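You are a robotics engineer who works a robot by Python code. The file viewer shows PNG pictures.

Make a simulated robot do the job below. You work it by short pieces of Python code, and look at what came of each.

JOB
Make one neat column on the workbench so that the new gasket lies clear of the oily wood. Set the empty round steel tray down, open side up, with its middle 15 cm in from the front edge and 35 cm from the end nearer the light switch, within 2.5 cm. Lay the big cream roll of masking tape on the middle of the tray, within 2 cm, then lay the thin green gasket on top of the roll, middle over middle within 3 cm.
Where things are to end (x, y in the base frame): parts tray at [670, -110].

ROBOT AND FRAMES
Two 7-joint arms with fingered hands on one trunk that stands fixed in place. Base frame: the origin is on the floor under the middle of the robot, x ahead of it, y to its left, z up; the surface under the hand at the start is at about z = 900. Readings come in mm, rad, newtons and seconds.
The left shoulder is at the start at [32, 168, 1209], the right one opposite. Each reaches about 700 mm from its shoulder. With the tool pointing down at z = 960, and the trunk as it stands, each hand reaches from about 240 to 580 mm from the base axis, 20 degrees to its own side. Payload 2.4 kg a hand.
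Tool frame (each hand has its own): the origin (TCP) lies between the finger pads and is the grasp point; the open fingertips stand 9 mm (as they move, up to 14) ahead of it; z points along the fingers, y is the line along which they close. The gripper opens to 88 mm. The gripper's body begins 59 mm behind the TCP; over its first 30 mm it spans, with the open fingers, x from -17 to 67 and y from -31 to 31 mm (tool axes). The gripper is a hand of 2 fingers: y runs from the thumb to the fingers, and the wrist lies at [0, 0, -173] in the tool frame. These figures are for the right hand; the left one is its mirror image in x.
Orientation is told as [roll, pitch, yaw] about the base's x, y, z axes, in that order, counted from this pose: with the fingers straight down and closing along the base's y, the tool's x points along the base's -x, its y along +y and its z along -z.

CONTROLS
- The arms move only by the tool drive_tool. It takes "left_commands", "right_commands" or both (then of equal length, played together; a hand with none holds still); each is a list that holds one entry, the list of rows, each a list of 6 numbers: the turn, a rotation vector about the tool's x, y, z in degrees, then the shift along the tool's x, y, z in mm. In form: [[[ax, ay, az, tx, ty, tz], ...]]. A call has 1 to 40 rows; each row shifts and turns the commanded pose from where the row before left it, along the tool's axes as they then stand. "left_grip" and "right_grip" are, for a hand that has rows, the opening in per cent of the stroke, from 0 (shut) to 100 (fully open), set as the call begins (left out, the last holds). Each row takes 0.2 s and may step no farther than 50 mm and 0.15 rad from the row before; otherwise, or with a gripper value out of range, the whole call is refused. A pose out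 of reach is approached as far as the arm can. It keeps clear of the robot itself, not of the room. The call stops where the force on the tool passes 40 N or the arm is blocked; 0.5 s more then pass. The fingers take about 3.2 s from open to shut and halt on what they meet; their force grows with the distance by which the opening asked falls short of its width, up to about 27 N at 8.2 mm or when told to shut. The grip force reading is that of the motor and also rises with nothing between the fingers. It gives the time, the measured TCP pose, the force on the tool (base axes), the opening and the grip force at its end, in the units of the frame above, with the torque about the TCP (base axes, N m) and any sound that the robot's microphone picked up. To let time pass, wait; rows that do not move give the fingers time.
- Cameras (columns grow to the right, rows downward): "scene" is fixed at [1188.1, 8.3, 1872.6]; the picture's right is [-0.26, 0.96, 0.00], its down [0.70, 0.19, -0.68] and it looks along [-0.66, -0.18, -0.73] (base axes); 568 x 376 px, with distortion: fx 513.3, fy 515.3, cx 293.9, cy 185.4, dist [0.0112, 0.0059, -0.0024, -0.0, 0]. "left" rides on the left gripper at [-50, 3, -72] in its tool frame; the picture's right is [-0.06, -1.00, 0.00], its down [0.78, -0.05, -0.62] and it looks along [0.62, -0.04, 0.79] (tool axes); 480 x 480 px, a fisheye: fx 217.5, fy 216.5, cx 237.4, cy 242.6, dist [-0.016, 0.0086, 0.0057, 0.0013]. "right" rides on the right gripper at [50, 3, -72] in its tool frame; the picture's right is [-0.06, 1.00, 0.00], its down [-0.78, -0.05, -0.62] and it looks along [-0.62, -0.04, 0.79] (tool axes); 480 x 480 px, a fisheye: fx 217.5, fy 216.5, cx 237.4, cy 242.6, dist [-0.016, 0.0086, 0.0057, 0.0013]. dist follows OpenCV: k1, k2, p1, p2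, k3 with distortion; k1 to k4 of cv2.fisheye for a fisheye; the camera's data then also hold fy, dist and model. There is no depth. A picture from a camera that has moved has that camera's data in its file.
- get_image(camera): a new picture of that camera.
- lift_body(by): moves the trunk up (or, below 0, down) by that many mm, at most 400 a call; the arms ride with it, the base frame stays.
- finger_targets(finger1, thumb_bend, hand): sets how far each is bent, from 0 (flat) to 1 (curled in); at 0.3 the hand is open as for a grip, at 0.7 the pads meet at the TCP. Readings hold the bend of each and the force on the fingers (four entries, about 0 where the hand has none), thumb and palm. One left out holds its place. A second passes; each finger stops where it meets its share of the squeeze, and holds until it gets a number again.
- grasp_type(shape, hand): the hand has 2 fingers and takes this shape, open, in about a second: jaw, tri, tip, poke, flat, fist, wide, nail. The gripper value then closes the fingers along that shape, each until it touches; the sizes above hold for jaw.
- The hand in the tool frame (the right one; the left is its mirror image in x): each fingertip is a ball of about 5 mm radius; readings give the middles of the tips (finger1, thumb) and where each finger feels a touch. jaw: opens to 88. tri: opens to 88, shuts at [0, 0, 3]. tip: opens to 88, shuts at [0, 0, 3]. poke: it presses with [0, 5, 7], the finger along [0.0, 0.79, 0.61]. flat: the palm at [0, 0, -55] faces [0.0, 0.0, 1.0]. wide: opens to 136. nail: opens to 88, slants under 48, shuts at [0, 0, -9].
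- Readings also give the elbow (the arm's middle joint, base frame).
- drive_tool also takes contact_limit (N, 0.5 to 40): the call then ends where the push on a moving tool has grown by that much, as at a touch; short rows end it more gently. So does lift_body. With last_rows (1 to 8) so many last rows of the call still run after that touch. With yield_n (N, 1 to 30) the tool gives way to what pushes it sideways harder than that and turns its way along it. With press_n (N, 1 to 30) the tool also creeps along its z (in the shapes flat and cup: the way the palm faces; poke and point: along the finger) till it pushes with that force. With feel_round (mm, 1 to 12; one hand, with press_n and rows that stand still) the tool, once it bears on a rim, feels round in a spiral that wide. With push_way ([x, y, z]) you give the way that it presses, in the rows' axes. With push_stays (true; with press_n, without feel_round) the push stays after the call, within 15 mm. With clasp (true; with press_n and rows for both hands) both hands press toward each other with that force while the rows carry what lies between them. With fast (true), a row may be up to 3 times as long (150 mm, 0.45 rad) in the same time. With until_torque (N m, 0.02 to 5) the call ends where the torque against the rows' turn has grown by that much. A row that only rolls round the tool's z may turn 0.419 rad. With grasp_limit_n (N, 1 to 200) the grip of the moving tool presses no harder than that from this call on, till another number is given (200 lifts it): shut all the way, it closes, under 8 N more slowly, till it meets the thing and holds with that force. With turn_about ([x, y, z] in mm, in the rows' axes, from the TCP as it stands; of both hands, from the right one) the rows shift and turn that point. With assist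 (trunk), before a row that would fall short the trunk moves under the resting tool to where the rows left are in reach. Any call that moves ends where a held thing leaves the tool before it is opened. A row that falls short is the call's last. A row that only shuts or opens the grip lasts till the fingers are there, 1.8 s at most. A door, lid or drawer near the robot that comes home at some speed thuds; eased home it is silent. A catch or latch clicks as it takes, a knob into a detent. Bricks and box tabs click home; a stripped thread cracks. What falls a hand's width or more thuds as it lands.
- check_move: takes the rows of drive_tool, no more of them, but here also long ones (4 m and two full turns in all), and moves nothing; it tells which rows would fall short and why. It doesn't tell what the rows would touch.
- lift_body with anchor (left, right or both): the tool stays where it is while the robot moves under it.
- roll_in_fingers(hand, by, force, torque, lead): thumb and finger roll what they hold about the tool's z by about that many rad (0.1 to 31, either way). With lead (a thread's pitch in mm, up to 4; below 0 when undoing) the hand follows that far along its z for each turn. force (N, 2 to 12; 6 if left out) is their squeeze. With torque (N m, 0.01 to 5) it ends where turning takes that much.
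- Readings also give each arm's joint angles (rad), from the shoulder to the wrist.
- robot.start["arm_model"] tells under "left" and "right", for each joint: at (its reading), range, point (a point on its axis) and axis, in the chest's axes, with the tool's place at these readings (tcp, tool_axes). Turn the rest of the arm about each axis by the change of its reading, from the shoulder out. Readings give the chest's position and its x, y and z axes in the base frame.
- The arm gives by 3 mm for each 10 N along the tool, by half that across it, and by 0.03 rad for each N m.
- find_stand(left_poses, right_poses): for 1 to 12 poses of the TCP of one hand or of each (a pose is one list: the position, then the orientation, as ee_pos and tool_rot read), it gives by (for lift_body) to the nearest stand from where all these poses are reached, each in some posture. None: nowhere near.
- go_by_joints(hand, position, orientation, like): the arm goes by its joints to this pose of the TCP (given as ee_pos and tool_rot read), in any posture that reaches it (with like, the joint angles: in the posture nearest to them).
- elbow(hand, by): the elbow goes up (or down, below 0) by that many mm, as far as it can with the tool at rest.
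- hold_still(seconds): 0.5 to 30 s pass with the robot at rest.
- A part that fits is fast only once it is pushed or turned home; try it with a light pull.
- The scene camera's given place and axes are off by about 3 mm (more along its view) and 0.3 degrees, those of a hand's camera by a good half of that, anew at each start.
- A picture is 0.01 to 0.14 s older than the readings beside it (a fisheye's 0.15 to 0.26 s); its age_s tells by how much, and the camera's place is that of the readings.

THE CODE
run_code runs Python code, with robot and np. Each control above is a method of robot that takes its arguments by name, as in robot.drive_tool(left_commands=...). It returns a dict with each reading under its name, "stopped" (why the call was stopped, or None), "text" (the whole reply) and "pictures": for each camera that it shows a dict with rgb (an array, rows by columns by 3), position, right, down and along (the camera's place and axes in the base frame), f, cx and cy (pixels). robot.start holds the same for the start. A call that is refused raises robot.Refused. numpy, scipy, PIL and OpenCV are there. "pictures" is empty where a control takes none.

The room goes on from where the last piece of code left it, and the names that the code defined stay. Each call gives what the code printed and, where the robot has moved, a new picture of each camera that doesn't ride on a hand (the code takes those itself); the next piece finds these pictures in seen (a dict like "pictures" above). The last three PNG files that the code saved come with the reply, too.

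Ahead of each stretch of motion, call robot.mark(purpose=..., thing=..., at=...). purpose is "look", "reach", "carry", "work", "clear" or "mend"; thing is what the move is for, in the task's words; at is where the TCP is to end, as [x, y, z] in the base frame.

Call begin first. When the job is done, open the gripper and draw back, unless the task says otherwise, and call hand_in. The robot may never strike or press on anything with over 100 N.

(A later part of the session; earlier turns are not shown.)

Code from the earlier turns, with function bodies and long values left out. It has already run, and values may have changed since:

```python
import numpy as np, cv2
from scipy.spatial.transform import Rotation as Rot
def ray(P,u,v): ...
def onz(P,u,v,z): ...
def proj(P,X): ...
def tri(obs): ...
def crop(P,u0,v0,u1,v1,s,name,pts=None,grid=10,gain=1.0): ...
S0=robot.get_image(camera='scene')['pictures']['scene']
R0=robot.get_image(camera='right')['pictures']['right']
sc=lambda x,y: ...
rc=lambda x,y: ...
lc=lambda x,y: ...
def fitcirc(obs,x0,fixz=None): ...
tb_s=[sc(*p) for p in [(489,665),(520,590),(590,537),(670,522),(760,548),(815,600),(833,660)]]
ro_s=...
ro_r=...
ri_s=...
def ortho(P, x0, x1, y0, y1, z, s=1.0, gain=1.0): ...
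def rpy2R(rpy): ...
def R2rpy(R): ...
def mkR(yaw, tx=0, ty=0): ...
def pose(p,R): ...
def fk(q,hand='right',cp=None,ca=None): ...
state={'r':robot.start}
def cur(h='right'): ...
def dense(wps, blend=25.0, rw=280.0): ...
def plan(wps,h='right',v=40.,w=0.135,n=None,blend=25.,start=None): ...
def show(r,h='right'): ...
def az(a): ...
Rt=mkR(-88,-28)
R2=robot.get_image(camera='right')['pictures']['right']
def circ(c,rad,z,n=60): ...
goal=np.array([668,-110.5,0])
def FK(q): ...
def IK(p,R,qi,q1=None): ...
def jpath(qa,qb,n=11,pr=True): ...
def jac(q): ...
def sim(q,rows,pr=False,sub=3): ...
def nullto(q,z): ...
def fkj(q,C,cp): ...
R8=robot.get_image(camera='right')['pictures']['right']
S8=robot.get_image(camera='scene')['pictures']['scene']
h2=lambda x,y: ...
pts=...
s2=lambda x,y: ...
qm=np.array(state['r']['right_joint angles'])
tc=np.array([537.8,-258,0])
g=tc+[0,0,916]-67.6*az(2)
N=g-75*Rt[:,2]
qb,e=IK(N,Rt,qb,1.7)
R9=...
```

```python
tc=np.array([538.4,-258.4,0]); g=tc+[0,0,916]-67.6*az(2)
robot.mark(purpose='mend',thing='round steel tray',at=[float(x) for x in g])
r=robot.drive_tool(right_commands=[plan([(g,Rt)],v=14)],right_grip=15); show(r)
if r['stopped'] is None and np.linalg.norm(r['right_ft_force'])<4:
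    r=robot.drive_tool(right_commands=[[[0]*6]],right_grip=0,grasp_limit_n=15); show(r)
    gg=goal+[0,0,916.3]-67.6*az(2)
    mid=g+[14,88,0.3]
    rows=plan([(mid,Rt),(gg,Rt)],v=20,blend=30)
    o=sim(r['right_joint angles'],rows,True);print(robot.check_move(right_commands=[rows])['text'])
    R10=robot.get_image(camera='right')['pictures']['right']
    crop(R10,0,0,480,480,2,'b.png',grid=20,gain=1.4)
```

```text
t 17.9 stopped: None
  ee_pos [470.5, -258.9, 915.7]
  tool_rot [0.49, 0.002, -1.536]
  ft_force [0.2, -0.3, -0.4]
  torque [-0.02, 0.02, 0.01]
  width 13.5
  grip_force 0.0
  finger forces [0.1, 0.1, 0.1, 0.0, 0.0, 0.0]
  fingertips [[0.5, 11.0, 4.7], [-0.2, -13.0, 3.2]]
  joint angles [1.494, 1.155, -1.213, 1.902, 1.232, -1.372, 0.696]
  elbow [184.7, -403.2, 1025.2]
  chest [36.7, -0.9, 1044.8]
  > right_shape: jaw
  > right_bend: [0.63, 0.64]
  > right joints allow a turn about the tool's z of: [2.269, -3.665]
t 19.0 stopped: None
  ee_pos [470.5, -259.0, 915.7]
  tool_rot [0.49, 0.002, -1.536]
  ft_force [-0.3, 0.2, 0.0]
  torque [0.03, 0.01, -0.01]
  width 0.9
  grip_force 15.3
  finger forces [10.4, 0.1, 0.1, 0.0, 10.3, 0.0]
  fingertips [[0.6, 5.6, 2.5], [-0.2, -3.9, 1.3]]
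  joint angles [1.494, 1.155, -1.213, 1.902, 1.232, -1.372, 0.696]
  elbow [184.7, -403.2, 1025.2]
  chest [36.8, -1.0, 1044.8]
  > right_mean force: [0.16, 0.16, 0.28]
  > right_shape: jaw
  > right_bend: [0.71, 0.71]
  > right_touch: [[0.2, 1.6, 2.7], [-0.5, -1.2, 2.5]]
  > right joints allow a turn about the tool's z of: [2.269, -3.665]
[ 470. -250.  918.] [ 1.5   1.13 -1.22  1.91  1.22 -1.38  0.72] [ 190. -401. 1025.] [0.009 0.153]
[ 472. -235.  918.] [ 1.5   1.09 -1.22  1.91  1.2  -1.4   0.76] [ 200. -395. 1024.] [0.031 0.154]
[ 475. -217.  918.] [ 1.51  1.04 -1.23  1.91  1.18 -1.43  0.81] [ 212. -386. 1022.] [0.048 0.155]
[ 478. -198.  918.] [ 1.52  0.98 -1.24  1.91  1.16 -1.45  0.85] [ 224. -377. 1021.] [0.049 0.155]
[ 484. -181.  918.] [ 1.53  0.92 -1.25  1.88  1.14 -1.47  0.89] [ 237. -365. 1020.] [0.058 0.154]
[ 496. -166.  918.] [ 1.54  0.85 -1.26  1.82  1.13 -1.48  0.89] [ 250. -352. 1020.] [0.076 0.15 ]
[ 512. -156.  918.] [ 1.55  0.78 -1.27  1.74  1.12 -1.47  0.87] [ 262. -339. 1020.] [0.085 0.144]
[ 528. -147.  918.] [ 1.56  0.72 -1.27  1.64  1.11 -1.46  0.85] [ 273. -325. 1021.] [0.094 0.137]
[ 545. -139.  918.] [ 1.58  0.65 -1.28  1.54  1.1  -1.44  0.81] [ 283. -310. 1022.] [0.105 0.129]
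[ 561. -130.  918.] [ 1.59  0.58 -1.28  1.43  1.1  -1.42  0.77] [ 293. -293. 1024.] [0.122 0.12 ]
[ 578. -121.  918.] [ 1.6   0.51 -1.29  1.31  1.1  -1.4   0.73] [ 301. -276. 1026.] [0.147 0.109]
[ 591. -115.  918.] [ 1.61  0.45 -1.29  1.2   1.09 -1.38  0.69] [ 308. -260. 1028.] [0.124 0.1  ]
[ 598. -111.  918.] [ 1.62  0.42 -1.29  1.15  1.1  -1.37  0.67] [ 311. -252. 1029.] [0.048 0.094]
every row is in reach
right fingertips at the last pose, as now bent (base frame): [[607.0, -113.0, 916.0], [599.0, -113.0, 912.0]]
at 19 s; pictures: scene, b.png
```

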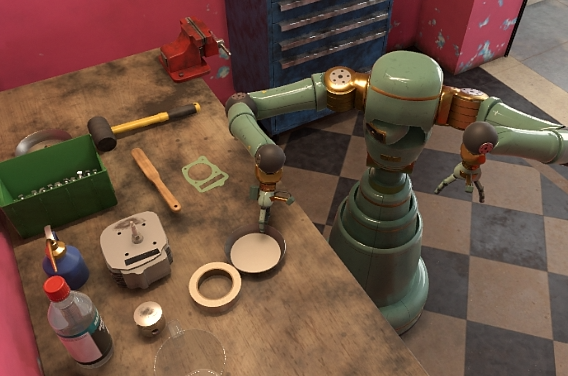

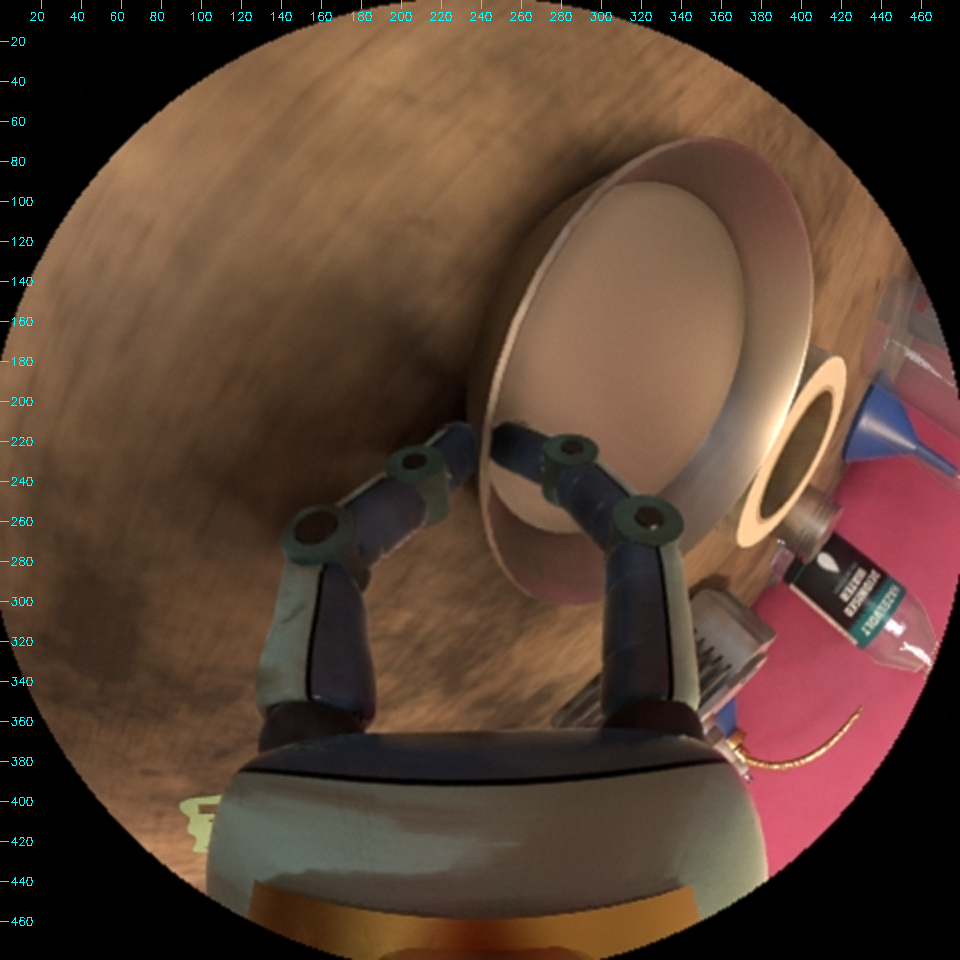

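```python
gg=goal+[0,1.5,916.3]-67.6*az(2)
robot.mark(purpose='carry',thing='round steel tray',at=[float(x) for x in gg])
rows=plan([(mid,Rt),(gg,Rt)],v=18,blend=30)
r=robot.drive_tool(right_commands=[rows]); show(r)
R11=robot.get_image(camera='right')['pictures']['right']
crop(R11,0,0,480,480,2,'b.png',pts=proj(R11,np.vstack([circ(goal,70.3,922.5),circ(goal,58.6,900.5)])),grid=20,gain=1.4)
S11=robot.get_image(camera='scene')['pictures']['scene'];crop(S11,180,240,370,376,5,'a.png',pts=proj(S11,circ(goal+[-1.8,-4,0],70.3,922.5)))
```

```text
t 22.3 stopped: None
  ee_pos [602.2, -111.1, 915.7]
  tool_rot [0.482, -0.001, -1.535]
  ft_force [0.2, -0.3, -0.6]
  torque [0.01, -0.02, -0.01]
  width 1.1
  grip_force 15.4
  finger forces [13.0, 0.1, 0.0, 0.0, 13.1, 0.0]
  fingertips [[0.6, 5.6, 2.5], [-0.1, -3.2, 1.5]]
  joint angles [1.621, 0.405, -1.288, 1.127, 1.096, -1.379, 0.66]
  elbow [311.6, -248.4, 1027.9]
  chest [37.2, 1.4, 1042.4]
  > right_shape: jaw
  > right_bend: [0.71, 0.72]
  > right_touch: [[0.5, 2.3, 3.3], [0.0, -0.8, 2.7]]
  > right joints allow a turn about the tool's z of: [2.443, -3.665]
at 22 s; pictures: scene, b.png, a.png
```

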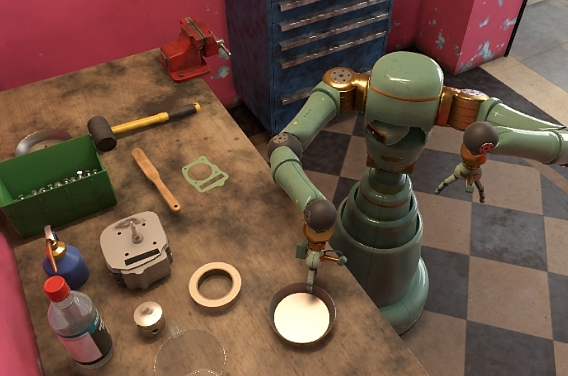

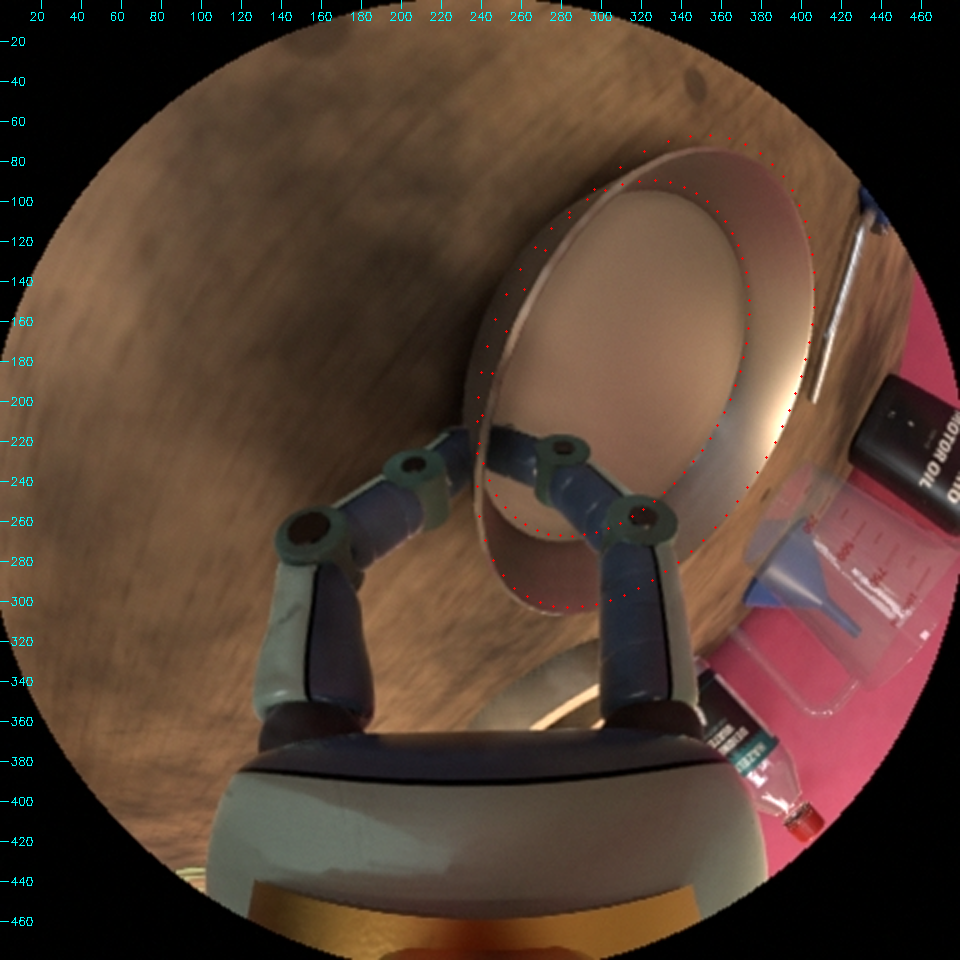

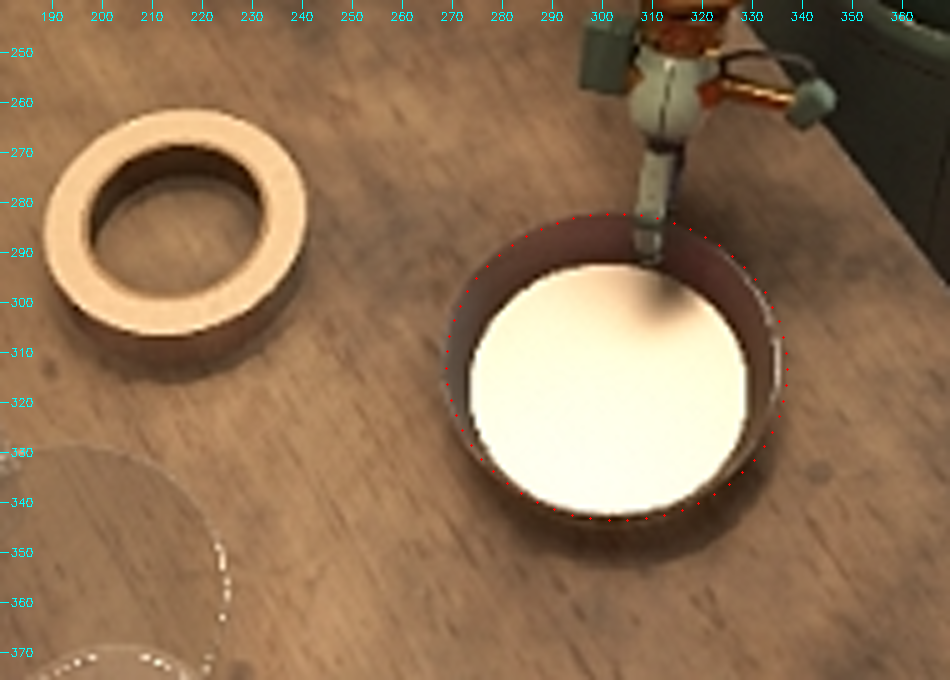

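```python
f9=lambda x,y:(200+x/5-.5,50+y/5-.5); f8=lambda x,y:(270+x/5-.5,60+y/5-.5)
o9=[f9(*p) for p in [(708,820),(718,745),(760,635),(820,545),(885,508),(930,540),(945,620),(925,720),(875,820),(810,890),(760,911),(720,880)]]
o8=[f8(*p) for p in [(201,570),(210,475),(250,365),(305,314),(342,345),(356,425),(340,525),(300,620),(248,666),(212,635)]]
print(fitcirc([(R9,o9),(R8,o8),(R0,ro_r)],[650,-313,56,923]), fitcirc([(R9,o9)],[650,-313,56],923.5), fitcirc([(R8,o8)],[650,-313,56],923.5),fitcirc([(S0,ro_s)],[650,-313,56],923.5),fitcirc([(S0,ri_s)],[650,-313,56],923.5))
Pk=dict(R2);Pk.update(position=np.array([50,3,-72.]),right=np.array([-0.0613,0.998,0]),down=np.array([-0.784,-0.048,-0.619]),along=np.array([-0.618,-0.038,0.785]))
for uv,xx in [((361,468),6),((268,538),7),((606,448),6),((680,521),7),((412,449),0),((543,443),0)]:
    o,d=ray(Pk,*h2(*uv));print(uv,(o+d*(xx-o[0])/d[0]).round(1))
rcn=np.array([651,-312.5,0]); T=36
Rr=mkR(-39,0,-T); gr=rcn+[0,0,915.5]+47*az(231)-3*Rr[:,2]
tray=np.array([669,-114,0]); Rr2=mkR(-20.5,0,-T); gr2=tray+[0,0,920]+47*az(249.5)-3*Rr2[:,2]
p,R=cur(); back=p-38*R[:,2]
w=[(back,R),(gr+[0,0,18]-35*Rr[:,2],Rr),(gr,Rr),(gr+[0,0,50],Rr),(gr2+[0,0,45],Rr2),(gr2,Rr2)]
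rows=plan(w,blend=0,v=30);o=sim(state['r']['right_joint angles'],rows,True);print(robot.check_move(right_commands=[rows])['text'])
```

```text
(array([ 651.8, -310.8,   56.7,  922.1]), np.float64(3.1)) (array([ 652.9, -311.7,   57.6]), np.float64(0.69)) (array([ 644.1, -307.3,   54.2]), np.float64(0.98)) (array([ 650.6, -314.6,   56.2]), np.float64(0.52)) (array([ 651.1, -313.8,   38.7]), np.float64(0.45))
(361, 468) [  6.  -20.7  -9.1]
(268, 538) [  7.  -32.3 -28. ]
(606, 448) [ 6.  24.5 -6.5]
(680, 521) [  7.   31.  -28.2]
(412, 449) [  0.  -13.8   5.5]
(543, 443) [ 0.  14.2  5.3]
[ 593. -108.  927.] [ 1.64  0.42 -1.28  1.17  1.1  -1.41  0.68] [ 311. -251. 1031.] [0.015 0.096]
[ 582. -108.  948.] [ 1.67  0.45 -1.27  1.24  1.12 -1.47  0.71] [ 309. -258. 1040.] [0.07  0.103]
[ 584. -135.  952.] [ 1.69  0.49 -1.29  1.22  1.14 -1.49  0.55] [ 305. -267. 1046.] [0.103 0.101]
[ 586. -164.  954.] [ 1.71  0.52 -1.31  1.19  1.14 -1.5   0.38] [ 301. -275. 1051.] [0.122 0.098]
[ 588. -193.  956.] [ 1.73  0.55 -1.34  1.16  1.13 -1.51  0.21] [ 298. -283. 1055.] [0.122 0.095]
[ 591. -222.  958.] [ 1.75  0.58 -1.37  1.12  1.12 -1.5   0.04] [ 294. -290. 1058.] [0.124 0.093]
[ 593. -251.  960.] [ 1.77  0.61 -1.4   1.09  1.1  -1.49 -0.12] [ 290. -297. 1061.] [0.126 0.09 ]
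[ 596. -280.  962.] [ 1.78  0.64 -1.43  1.06  1.07 -1.46 -0.29] [ 285. -304. 1063.] [0.129 0.087]
[ 598. -309.  964.] [ 1.79  0.67 -1.46  1.03  1.05 -1.42 -0.45] [ 281. -311. 1064.] [0.134 0.083]
[ 602. -333.  959.] [ 1.79  0.69 -1.49  0.98  1.03 -1.37 -0.58] [ 279. -314. 1062.] [0.125 0.079]
[ 612. -341.  932.] [ 1.74  0.66 -1.49  0.89  1.02 -1.28 -0.6 ] [ 284. -308. 1051.] [0.208 0.07 ]
[ 616. -345.  934.] [ 1.74  0.63 -1.49  0.83  1.03 -1.27 -0.64] [ 288. -301. 1052.] [0.073 0.063]
[ 616. -345.  964.] [ 1.8   0.61 -1.48  0.79  1.04 -1.32 -0.69] [ 289. -297. 1066.] [0.151 0.06 ]
[ 620. -320.  969.] [ 1.81  0.58 -1.48  0.82  1.05 -1.33 -0.67] [ 293. -290. 1068.] [0.059 0.063]
[ 625. -291.  969.] [ 1.81  0.55 -1.48  0.85  1.05 -1.34 -0.66] [ 297. -281. 1068.] [0.085 0.066]
[ 630. -262.  969.] [ 1.8   0.5  -1.48  0.86  1.05 -1.34 -0.65] [ 302. -270. 1068.] [0.092 0.067]
[ 635. -233.  968.] [ 1.8   0.45 -1.48  0.85  1.05 -1.34 -0.65] [ 308. -256. 1069.] [0.103 0.066]
[ 639. -203.  968.] [ 1.8   0.39 -1.47  0.83  1.06 -1.33 -0.66] [ 313. -240. 1069.] [0.12  0.063]
[ 644. -174.  968.] [ 1.8   0.31 -1.47  0.78  1.06 -1.32 -0.68] [ 318. -222. 1070.] [0.147 0.059]
[ 647. -154.  959.] [ 1.79  0.27 -1.47  0.75  1.06 -1.29 -0.69] [ 321. -209. 1065.] [0.085 0.056]
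[ 648. -154.  935.] [ 1.74  0.28 -1.49  0.78  1.04 -1.26 -0.66] [ 321. -213. 1053.] [0.055 0.058]
[ 648. -154.  923.] [ 1.72  0.29 -1.49  0.79  1.03 -1.24 -0.64] [ 321. -214. 1047.] [0.012 0.059]
every row is in reach
right fingertips at the last pose, as now bent (base frame): [[653.0, -154.0, 921.0], [650.0, -161.0, 922.0]]
at 22 s; pictures: scene
```

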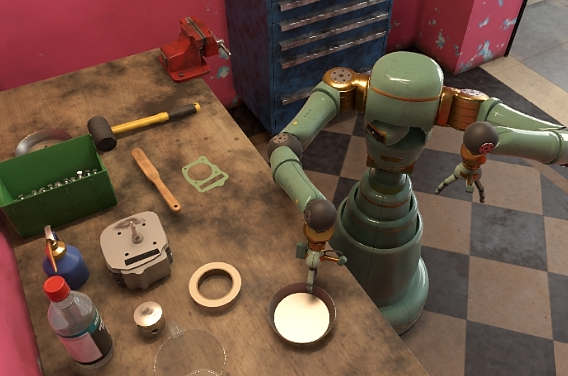

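```python
robot.mark(purpose='clear',thing='round steel tray',at=[float(x) for x in back])
r=robot.drive_tool(right_commands=[[[0]*6]*3+plan([(back,R)],v=16)],right_grip=15); show(r)
robot.mark(purpose='reach',thing='roll of masking tape',at=[float(x) for x in gr])
prer=gr+[0,0,22]-18*Rr[:,2]
r=robot.drive_tool(right_commands=[plan([(prer,Rr)],v=36)],right_grip=42); show(r)
R12=robot.get_image(camera='right')['pictures']['right']
crop(R12,130,100,430,340,3,'b.png',pts=proj(R12,np.vstack([circ(rcn,56.3,923.5),circ(rcn,38.3,923.5),circ(rcn,56.3,899.5)])),grid=20,gain=1.2)
```

```text
t 24.7 stopped: None
  ee_pos [584.0, -112.3, 949.8]
  tool_rot [0.482, -0.001, -1.535]
  ft_force [-0.1, -0.9, -0.5]
  torque [-0.01, -0.03, 0.01]
  width 12.2
  grip_force 0.2
  finger forces [0.0, 0.0, 0.0, 0.0, 0.1, 0.0]
  fingertips [[0.5, 12.1, 2.7], [0.4, -12.8, 3.5]]
  joint angles [1.688, 0.463, -1.295, 1.25, 1.148, -1.456, 0.716]
  elbow [309.6, -265.0, 1045.6]
  chest [37.9, 0.6, 1044.3]
  > right_shape: jaw
  > right_bend: [0.64, 0.65]
  > right joints allow a turn about the tool's z of: [3.142, -3.665]
t 27.8 stopped: None
  ee_pos [610.7, -342.0, 955.6]
  tool_rot [-0.001, -0.631, -0.684]
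  ft_force [0.2, -0.1, -0.4]
  torque [-0.02, 0.0, 0.0]
  width 36.3
  grip_force 0.0
  finger forces [0.0, 0.1, 0.0, 0.1, 0.1, 0.1]
  fingertips [[0.5, 23.9, 3.9], [-0.2, -23.7, 3.5]]
  joint angles [1.778, 0.667, -1.491, 0.929, 1.026, -1.337, -0.597]
  elbow [281.9, -312.0, 1065.2]
  chest [37.7, 0.6, 1045.3]
  > right_shape: jaw
  > right_bend: [0.53, 0.54]
  > right joints allow a turn about the tool's z of: [3.84, -2.443]
at 28 s; pictures: scene, b.png
```

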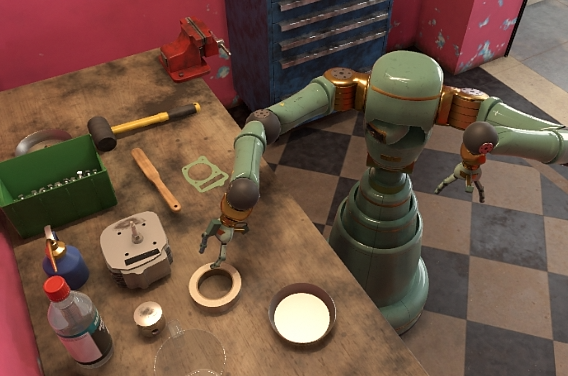

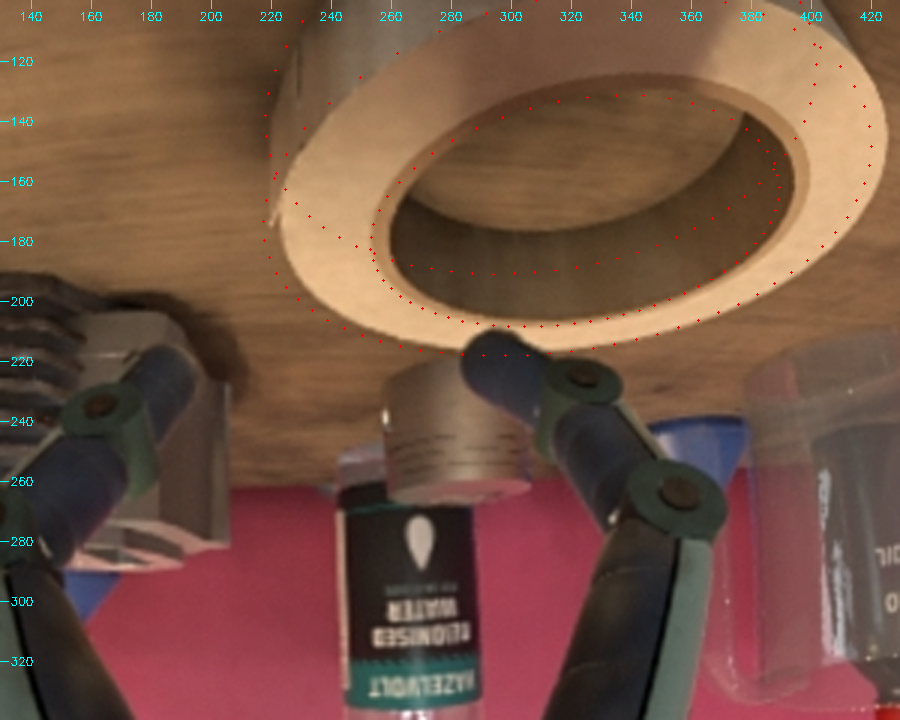

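```python
f12=lambda x,y:(130+x/3-.5,100+y/3-.5)
o12=[f12(*p) for p in [(281,225),(297,160),(340,100),(400,48),(470,8),(800,12),(860,66),(888,130),(868,200),(800,265),(700,320),(600,346),(440,348),(360,324),(303,280)]]
i12=[f12(*p) for p in [(390,243),(410,195),(450,155),(520,112),(600,89),(680,88),(745,111),(785,150),(794,185),(770,230),(700,280),(620,310),(530,321),(450,308),(405,280)]]
b12=[f12(*p) for p in [(412,192),(470,221),(545,231),(620,219),(690,184),(735,135)]]
for z in [922,923,924]: print(z,fitcirc([(R12,o12)],[650,-313,56],z),fitcirc([(R12,i12)],[650,-313,38],z))
for z in [898.5,899.5,900.5]:print(z,fitcirc([(R12,b12)],[650,-313,38],z))
print(fitcirc([(R9,o9),(R12,o12)],[650,-313,56,923]))
```

```text
922 (array([ 653.3, -309.9,   57.4]), np.float64(0.79)) (array([ 652.8, -309.7,   38.1]), np.float64(0.81))
923 (array([ 651.6, -309.5,   56.5]), np.float64(0.78)) (array([ 651.1, -309.3,   37.5]), np.float64(0.79))
924 (array([ 649.9, -309.1,   55.6]), np.float64(0.76)) (array([ 649.4, -308.9,   36.9]), np.float64(0.78))
898.5 (array([ 652.7, -308.7,   37.2]), np.float64(0.27))
899.5 (array([ 651.5, -308.4,   36.8]), np.float64(0.27))
900.5 (array([ 650.2, -308.1,   36.3]), np.float64(0.26))
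(array([ 651.1, -310.2,   56.5,  923.9]), np.float64(1.45))
at 28 s; pictures: none, as the robot has not moved
```

```python
rcn=np.array([651.1,-309.5,0]); gr=rcn+[0,0,914.5]+46.7*az(231)-3.3*Rr[:,2]
robot.mark(purpose='reach',thing='roll of masking tape',at=[float(x) for x in gr])
r=robot.drive_tool(right_commands=[plan([(gr,Rr)],v=14)]); show(r); print('aim',gr)
if r['stopped'] is None and np.linalg.norm(r['right_ft_force'])<4:
    r=robot.drive_tool(right_commands=[[[0]*6]],right_grip=0,grasp_limit_n=17); show(r)
    R13=robot.get_image(camera='right')['pictures']['right']
    crop(R13,0,0,480,480,2,'a.png',grid=20,gain=1.2)
```

```text
t 29.1 stopped: None
  ee_pos [620.6, -344.2, 916.1]
  tool_rot [-0.002, -0.63, -0.678]
  ft_force [-0.7, -0.3, 0.5]
  torque [-0.02, 0.01, 0.01]
  width 36.3
  grip_force 0.1
  finger forces [0.0, 0.0, 0.0, 0.1, 0.0, 0.1]
  fingertips [[0.5, 23.9, 3.9], [-0.2, -23.7, 3.5]]
  joint angles [1.702, 0.623, -1.487, 0.831, 1.011, -1.239, -0.616]
  elbow [287.5, -302.1, 1045.2]
  chest [37.8, 0.7, 1045.3]
  > right_shape: jaw
  > right_bend: [0.53, 0.54]
  > right joints allow a turn about the tool's z of: [3.84, -2.443]
aim [ 620.20331445 -344.57202909  917.16975608]
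t 30.8 stopped: None
  ee_pos [620.4, -343.9, 916.0]
  tool_rot [-0.002, -0.63, -0.676]
  ft_force [0.4, 0.2, 0.3]
  torque [-0.02, 0.02, -0.01]
  width 12.3
  grip_force 16.6
  finger forces [16.6, 0.0, 0.1, 0.0, 16.2, 0.1]
  fingertips [[-0.8, 12.4, 3.1], [0.3, -8.4, 2.4]]
  joint angles [1.702, 0.625, -1.487, 0.834, 1.011, -1.239, -0.614]
  elbow [287.5, -302.1, 1045.2]
  chest [37.8, 0.6, 1045.3]
  > right_mean force: [-0.06, -0.1, -0.12]
  > right_shape: jaw
  > right_bend: [0.64, 0.66]
  > right_touch: [[-0.2, 10.0, 3.4], [-0.9, -6.1, 1.5]]
  > right joints allow a turn about the tool's z of: [3.84, -2.443]
at 31 s; pictures: scene, a.png
```

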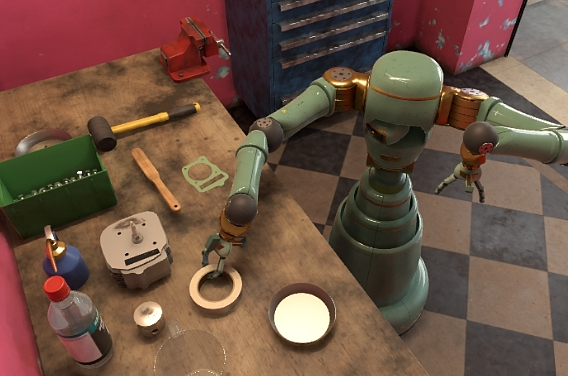

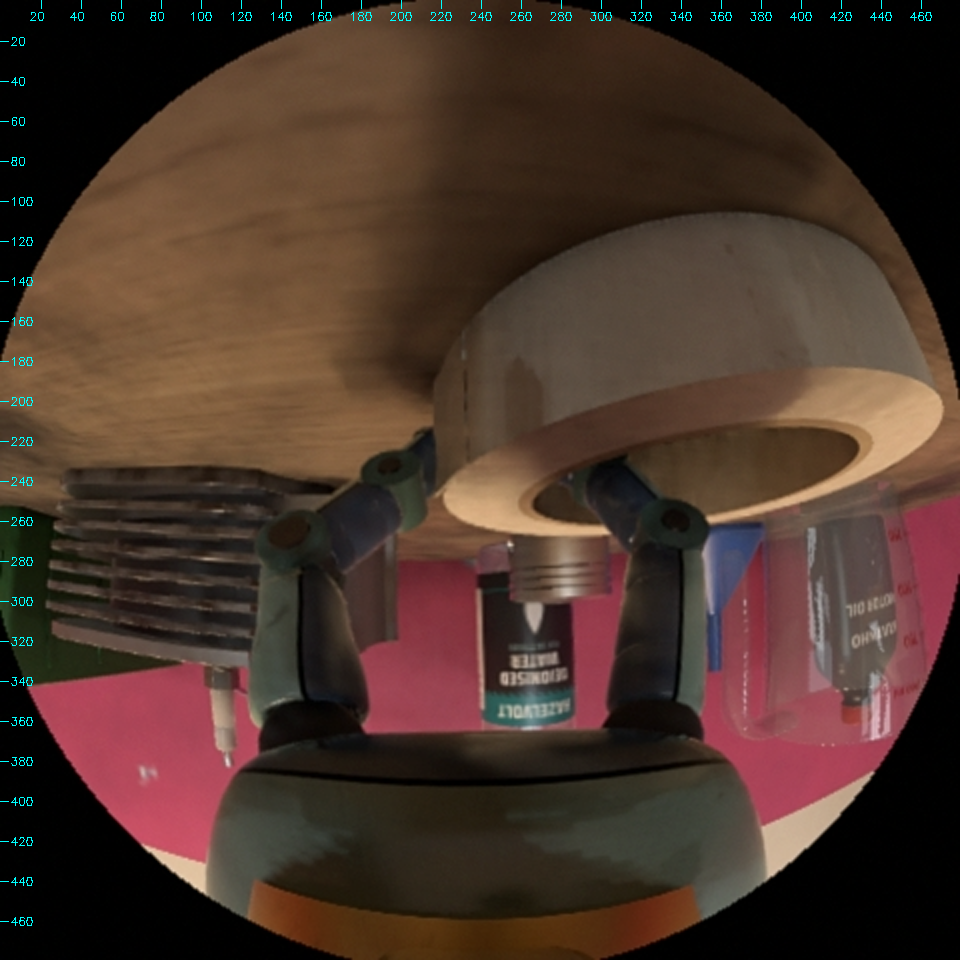

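```python
pg,Rg=cur()
robot.mark(purpose='carry',thing='roll of masking tape',at=[float(x) for x in gr2])
r=robot.drive_tool(right_commands=[plan([(pg+[0,0,38],Rg)],v=9)]); show(r)
R14=robot.get_image(camera='right')['pictures']['right']
crop(R14,190,80,480,300,4,'a.png',grid=20,gain=1.3)
crop(R13,190,80,480,300,4,'b.png',grid=20,gain=1.3)
S14=robot.get_image(camera='scene')['pictures']['scene'];crop(S14,170,220,350,360,6,'c.png')
```

```text
t 32.5 stopped: None
  ee_pos [621.5, -343.9, 954.8]
  tool_rot [-0.003, -0.628, -0.676]
  ft_force [-0.1, -0.7, -0.9]
  torque [0.0, 0.01, -0.01]
  width 12.2
  grip_force 16.9
  finger forces [16.2, 0.0, 0.0, 0.0, 16.3, 0.1]
  fingertips [[-0.1, 13.5, 3.3], [0.3, -8.4, 2.4]]
  joint angles [1.77, 0.606, -1.463, 0.799, 1.021, -1.307, -0.672]
  elbow [291.2, -297.4, 1061.0]
  chest [38.0, 0.6, 1045.3]
  > right_shape: jaw
  > right_bend: [0.64, 0.66]
  > right_touch: [[-0.6, 9.9, 3.0], [-0.5, -6.7, 2.0]]
  > right joints allow a turn about the tool's z of: [3.84, -2.269]
at 32 s; pictures: scene, a.png, b.png, c.png
```

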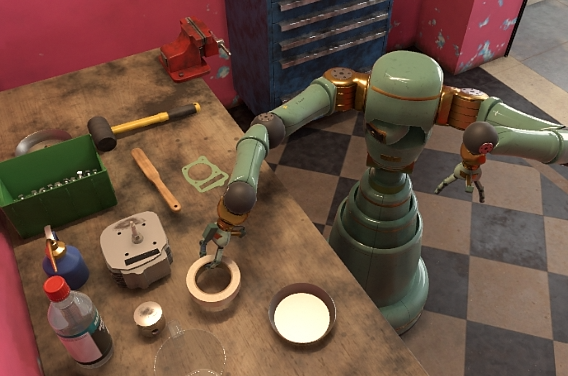

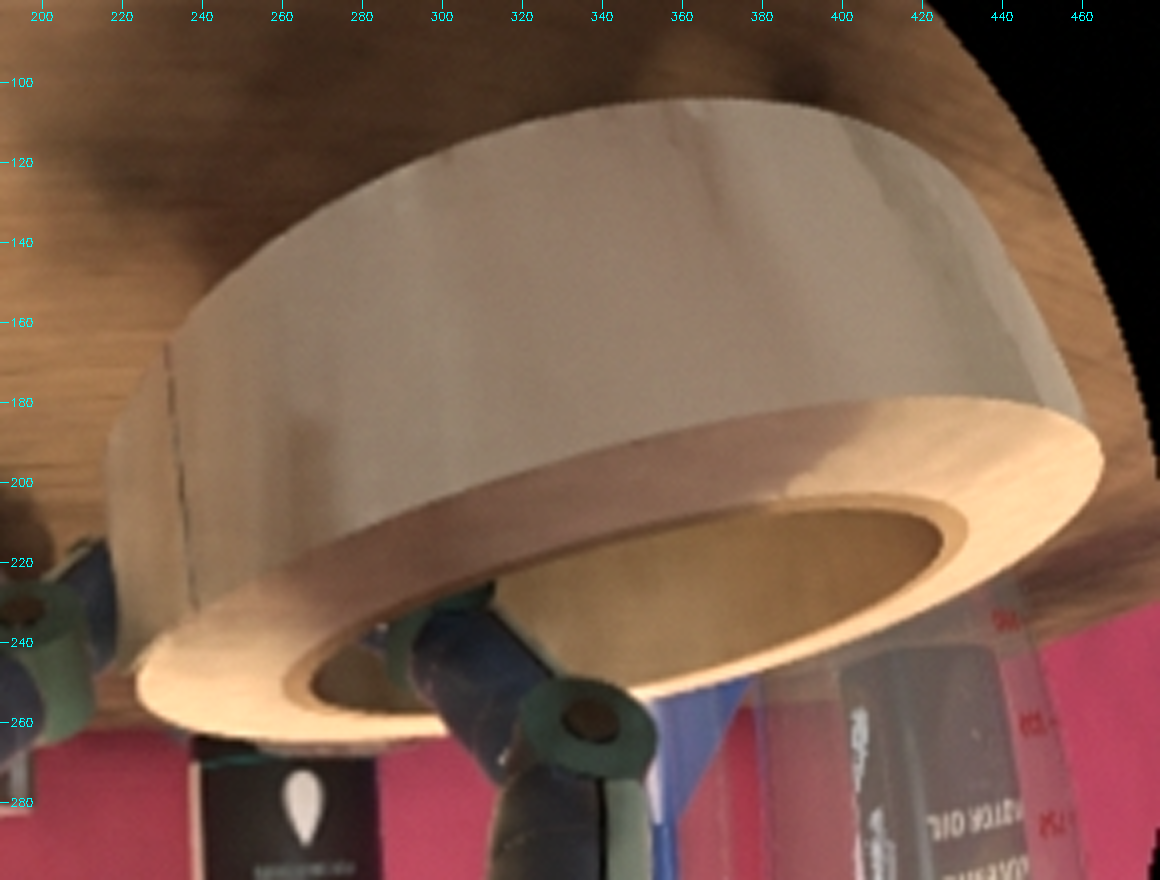

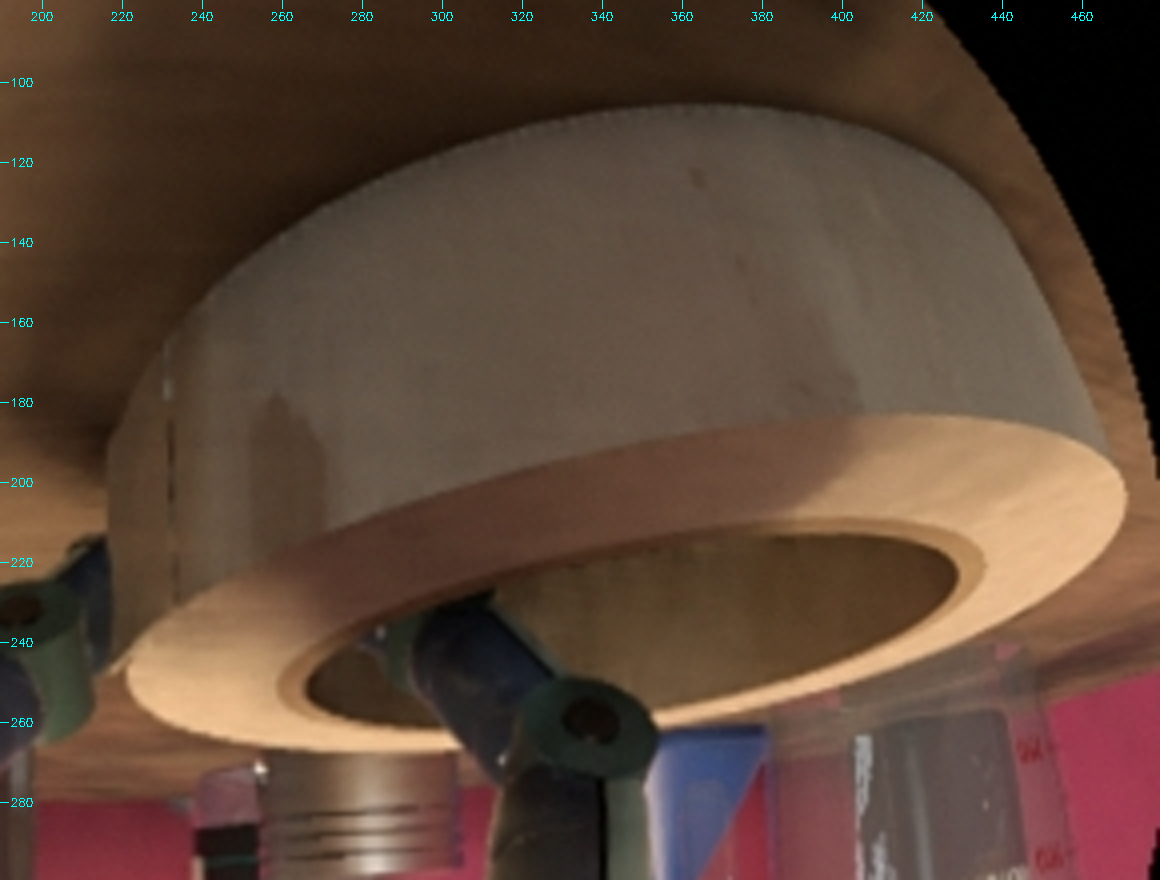

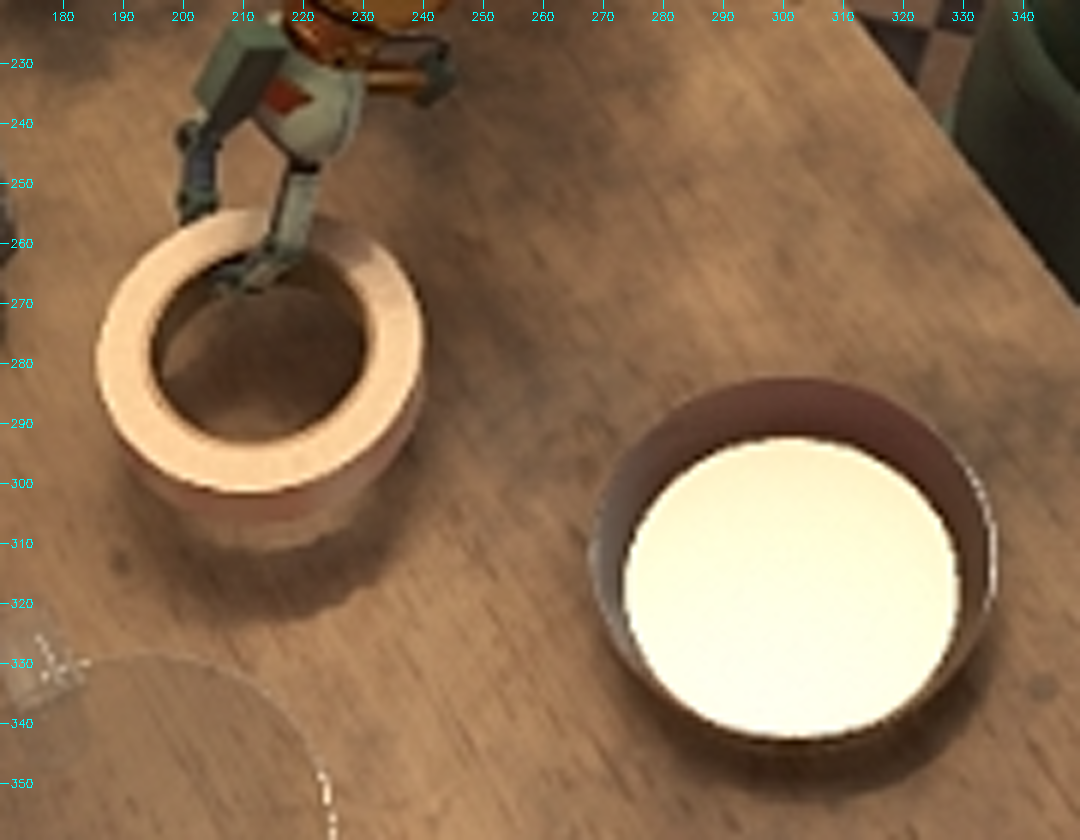

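```python
s14=lambda x,y:(170+x/6-.5,220+y/6-.5)
ft=fitcirc([(S14,[s14(*p) for p in [(588,560),(610,480),(680,408),(790,376),(900,408),(970,475),(997,555),(965,660),(890,724),(795,745),(690,718),(615,645)]])],[670,-110,70],922.5);print(ft)
tray=np.array([ft[0][0]+1.2,ft[0][1]+3.5,0]);print(tray)
dR=Rot.from_euler('z',18.5,degrees=True).as_matrix()
rc_now=rcn+1.0*az(51)
Rr2=dR@Rg; gr2=tray+dR@(pg-rc_now); gr2[2]=923.5
robot.mark(purpose='carry',thing='roll of masking tape',at=[float(x) for x in gr2])
p,R=cur()
rows=plan([(p+[2,14,9],R),(gr2+[0,0,39],Rr2),(gr2+[0,0,24],Rr2)],v=22,blend=8)
c=robot.check_move(right_commands=[rows]);print(c['text'])
if 'every row' in c['text']:
    r=robot.drive_tool(right_commands=[rows]); show(r); print('aim',gr2)
    R15=robot.get_image(camera='right')['pictures']['right']
    crop(R15,130,40,480,300,3,'a.png',grid=20,gain=1.3)
    S15=robot.get_image(camera='scene')['pictures']['scene'];crop(S15,245,250,355,360,9,'c.png')
```

```text
(array([ 667.2, -116.9,   69.9]), np.float64(0.41))
[ 668.4 -113.4    0. ]
every row is in reach
right fingertips at the last pose, as now bent (base frame): [[655.0, -145.0, 946.0], [647.0, -164.0, 946.0]]
t 35.8 stopped: None
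  ee_pos [650.3, -155.6, 948.1]
  tool_rot [-0.003, -0.63, -0.353]
  ft_force [0.4, 0.2, -1.1]
  torque [0.02, 0.02, 0.02]
  width 12.1
  grip_force 16.8
  finger forces [16.1, 0.0, 0.0, 0.1, 16.1, 0.0]
  fingertips [[-0.2, 12.6, 2.7], [0.3, -8.4, 2.4]]
  joint angles [1.738, 0.278, -1.44, 0.778, 1.012, -1.281, -0.675]
  elbow [316.0, -216.7, 1060.1]
  chest [38.2, -0.1, 1048.8]
  > right_shape: jaw
  > right_bend: [0.64, 0.66]
  > right_touch: [[-0.7, 9.9, 2.9], [0.3, -5.7, 2.1]]
  > right joints allow a turn about the tool's z of: [3.84, -2.269]
aim [ 649.85153658 -156.70025888  923.5       ]
at 36 s; pictures: scene, a.png, c.png
```

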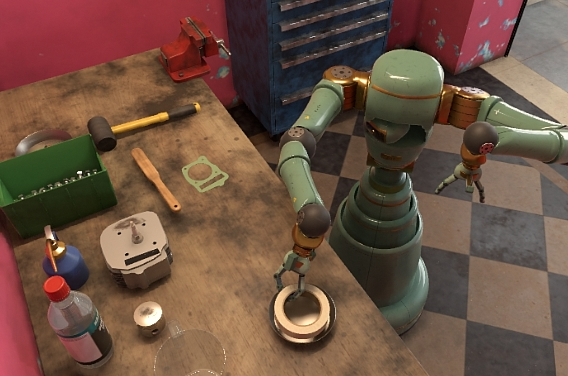

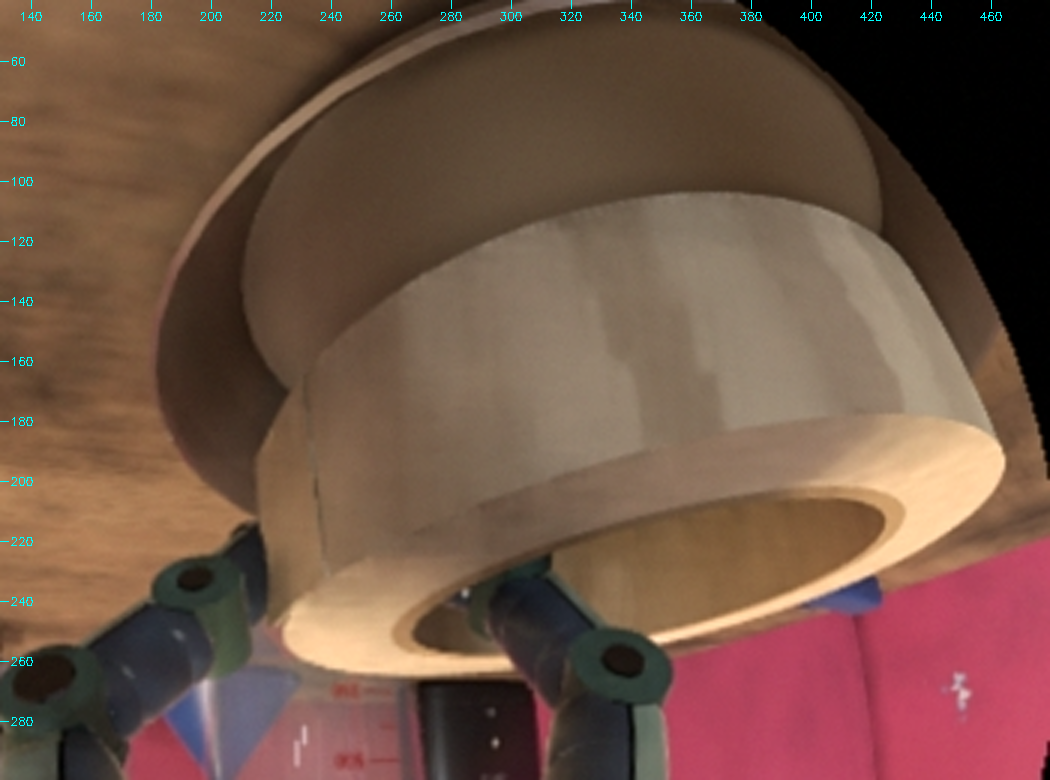

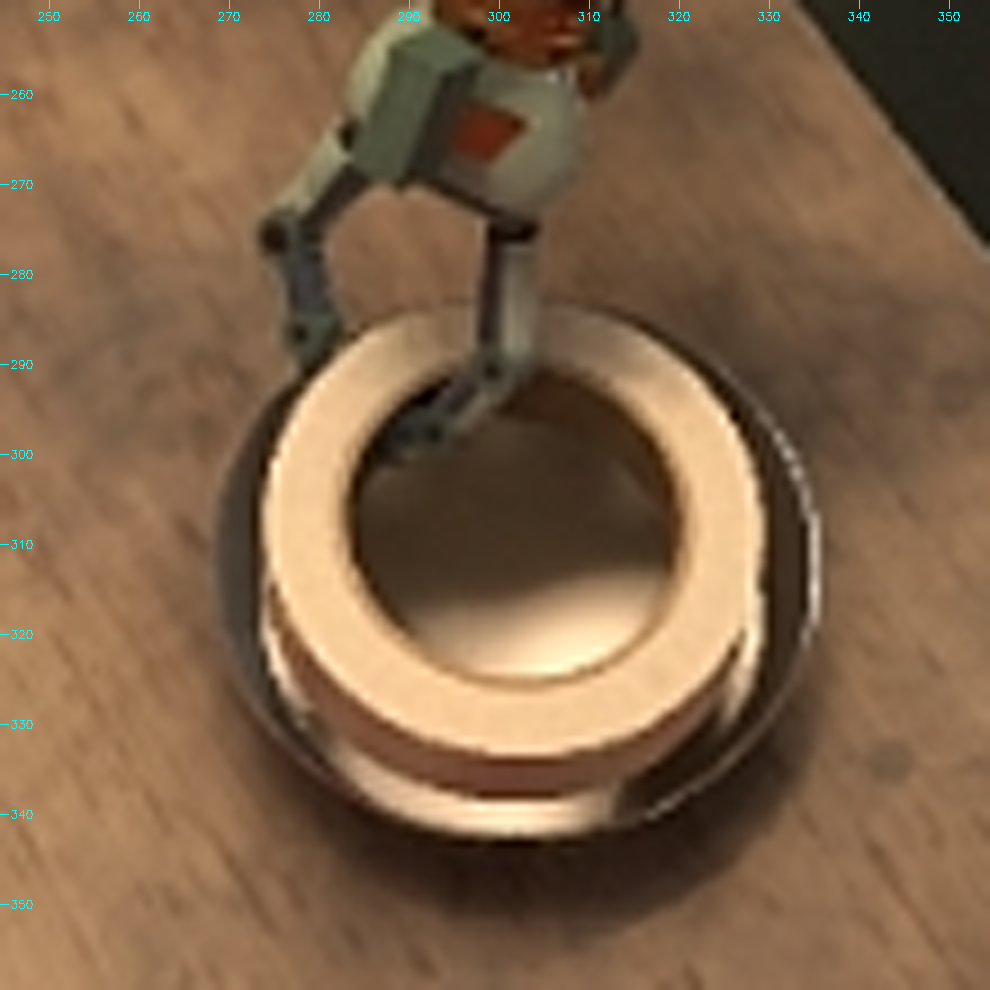

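```python
s15=lambda x,y:(245+x/9-.5,250+y/9-.5)
X=onz(S15,*s15(514,531),951); d=np.array([667.2,-116.9])-X[:2]; print(X,d)
p,R=cur(); tgt=np.r_[p[:2]+np.clip(d+0.7*az(70)[:2],-3,3),922.5]
r=robot.drive_tool(right_commands=[plan([(tgt,Rr2)],v=5)],contact_limit=3); show(r); print(tgt)
R16=robot.get_image(camera='right')['pictures']['right']
crop(R16,130,40,480,300,3,'a.png',grid=20,gain=1.3)
S16=robot.get_image(camera='scene')['pictures']['scene'];crop(S16,245,250,355,360,9,'c.png')
```

```text
[ 675.99947365 -114.9019807   951.        ] [-8.79947365 -1.9980193 ]
t 37.7 stopped: None
  ee_pos [646.5, -157.7, 924.1]
  tool_rot [-0.003, -0.63, -0.353]
  ft_force [0.3, 1.0, 1.0]
  torque [-0.05, 0.05, -0.02]
  width 11.7
  grip_force 16.9
  finger forces [16.0, 0.1, 0.0, 0.1, 18.8, 0.0]
  fingertips [[-0.2, 12.6, 2.7], [0.1, -9.1, 2.6]]
  joint angles [1.688, 0.312, -1.449, 0.846, 0.981, -1.257, -0.625]
  elbow [317.2, -225.2, 1048.5]
  chest [37.9, 0.1, 1048.9]
  > right_shape: jaw
  > right_bend: [0.64, 0.67]
  > right_touch: [[-0.4, 9.5, 2.1], [-0.4, -7.1, 1.6]]
  > right joints allow a turn about the tool's z of: [3.84, -2.443]
[ 647.3        -156.94023446  922.5       ]
at 38 s; pictures: scene, a.png, c.png
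```

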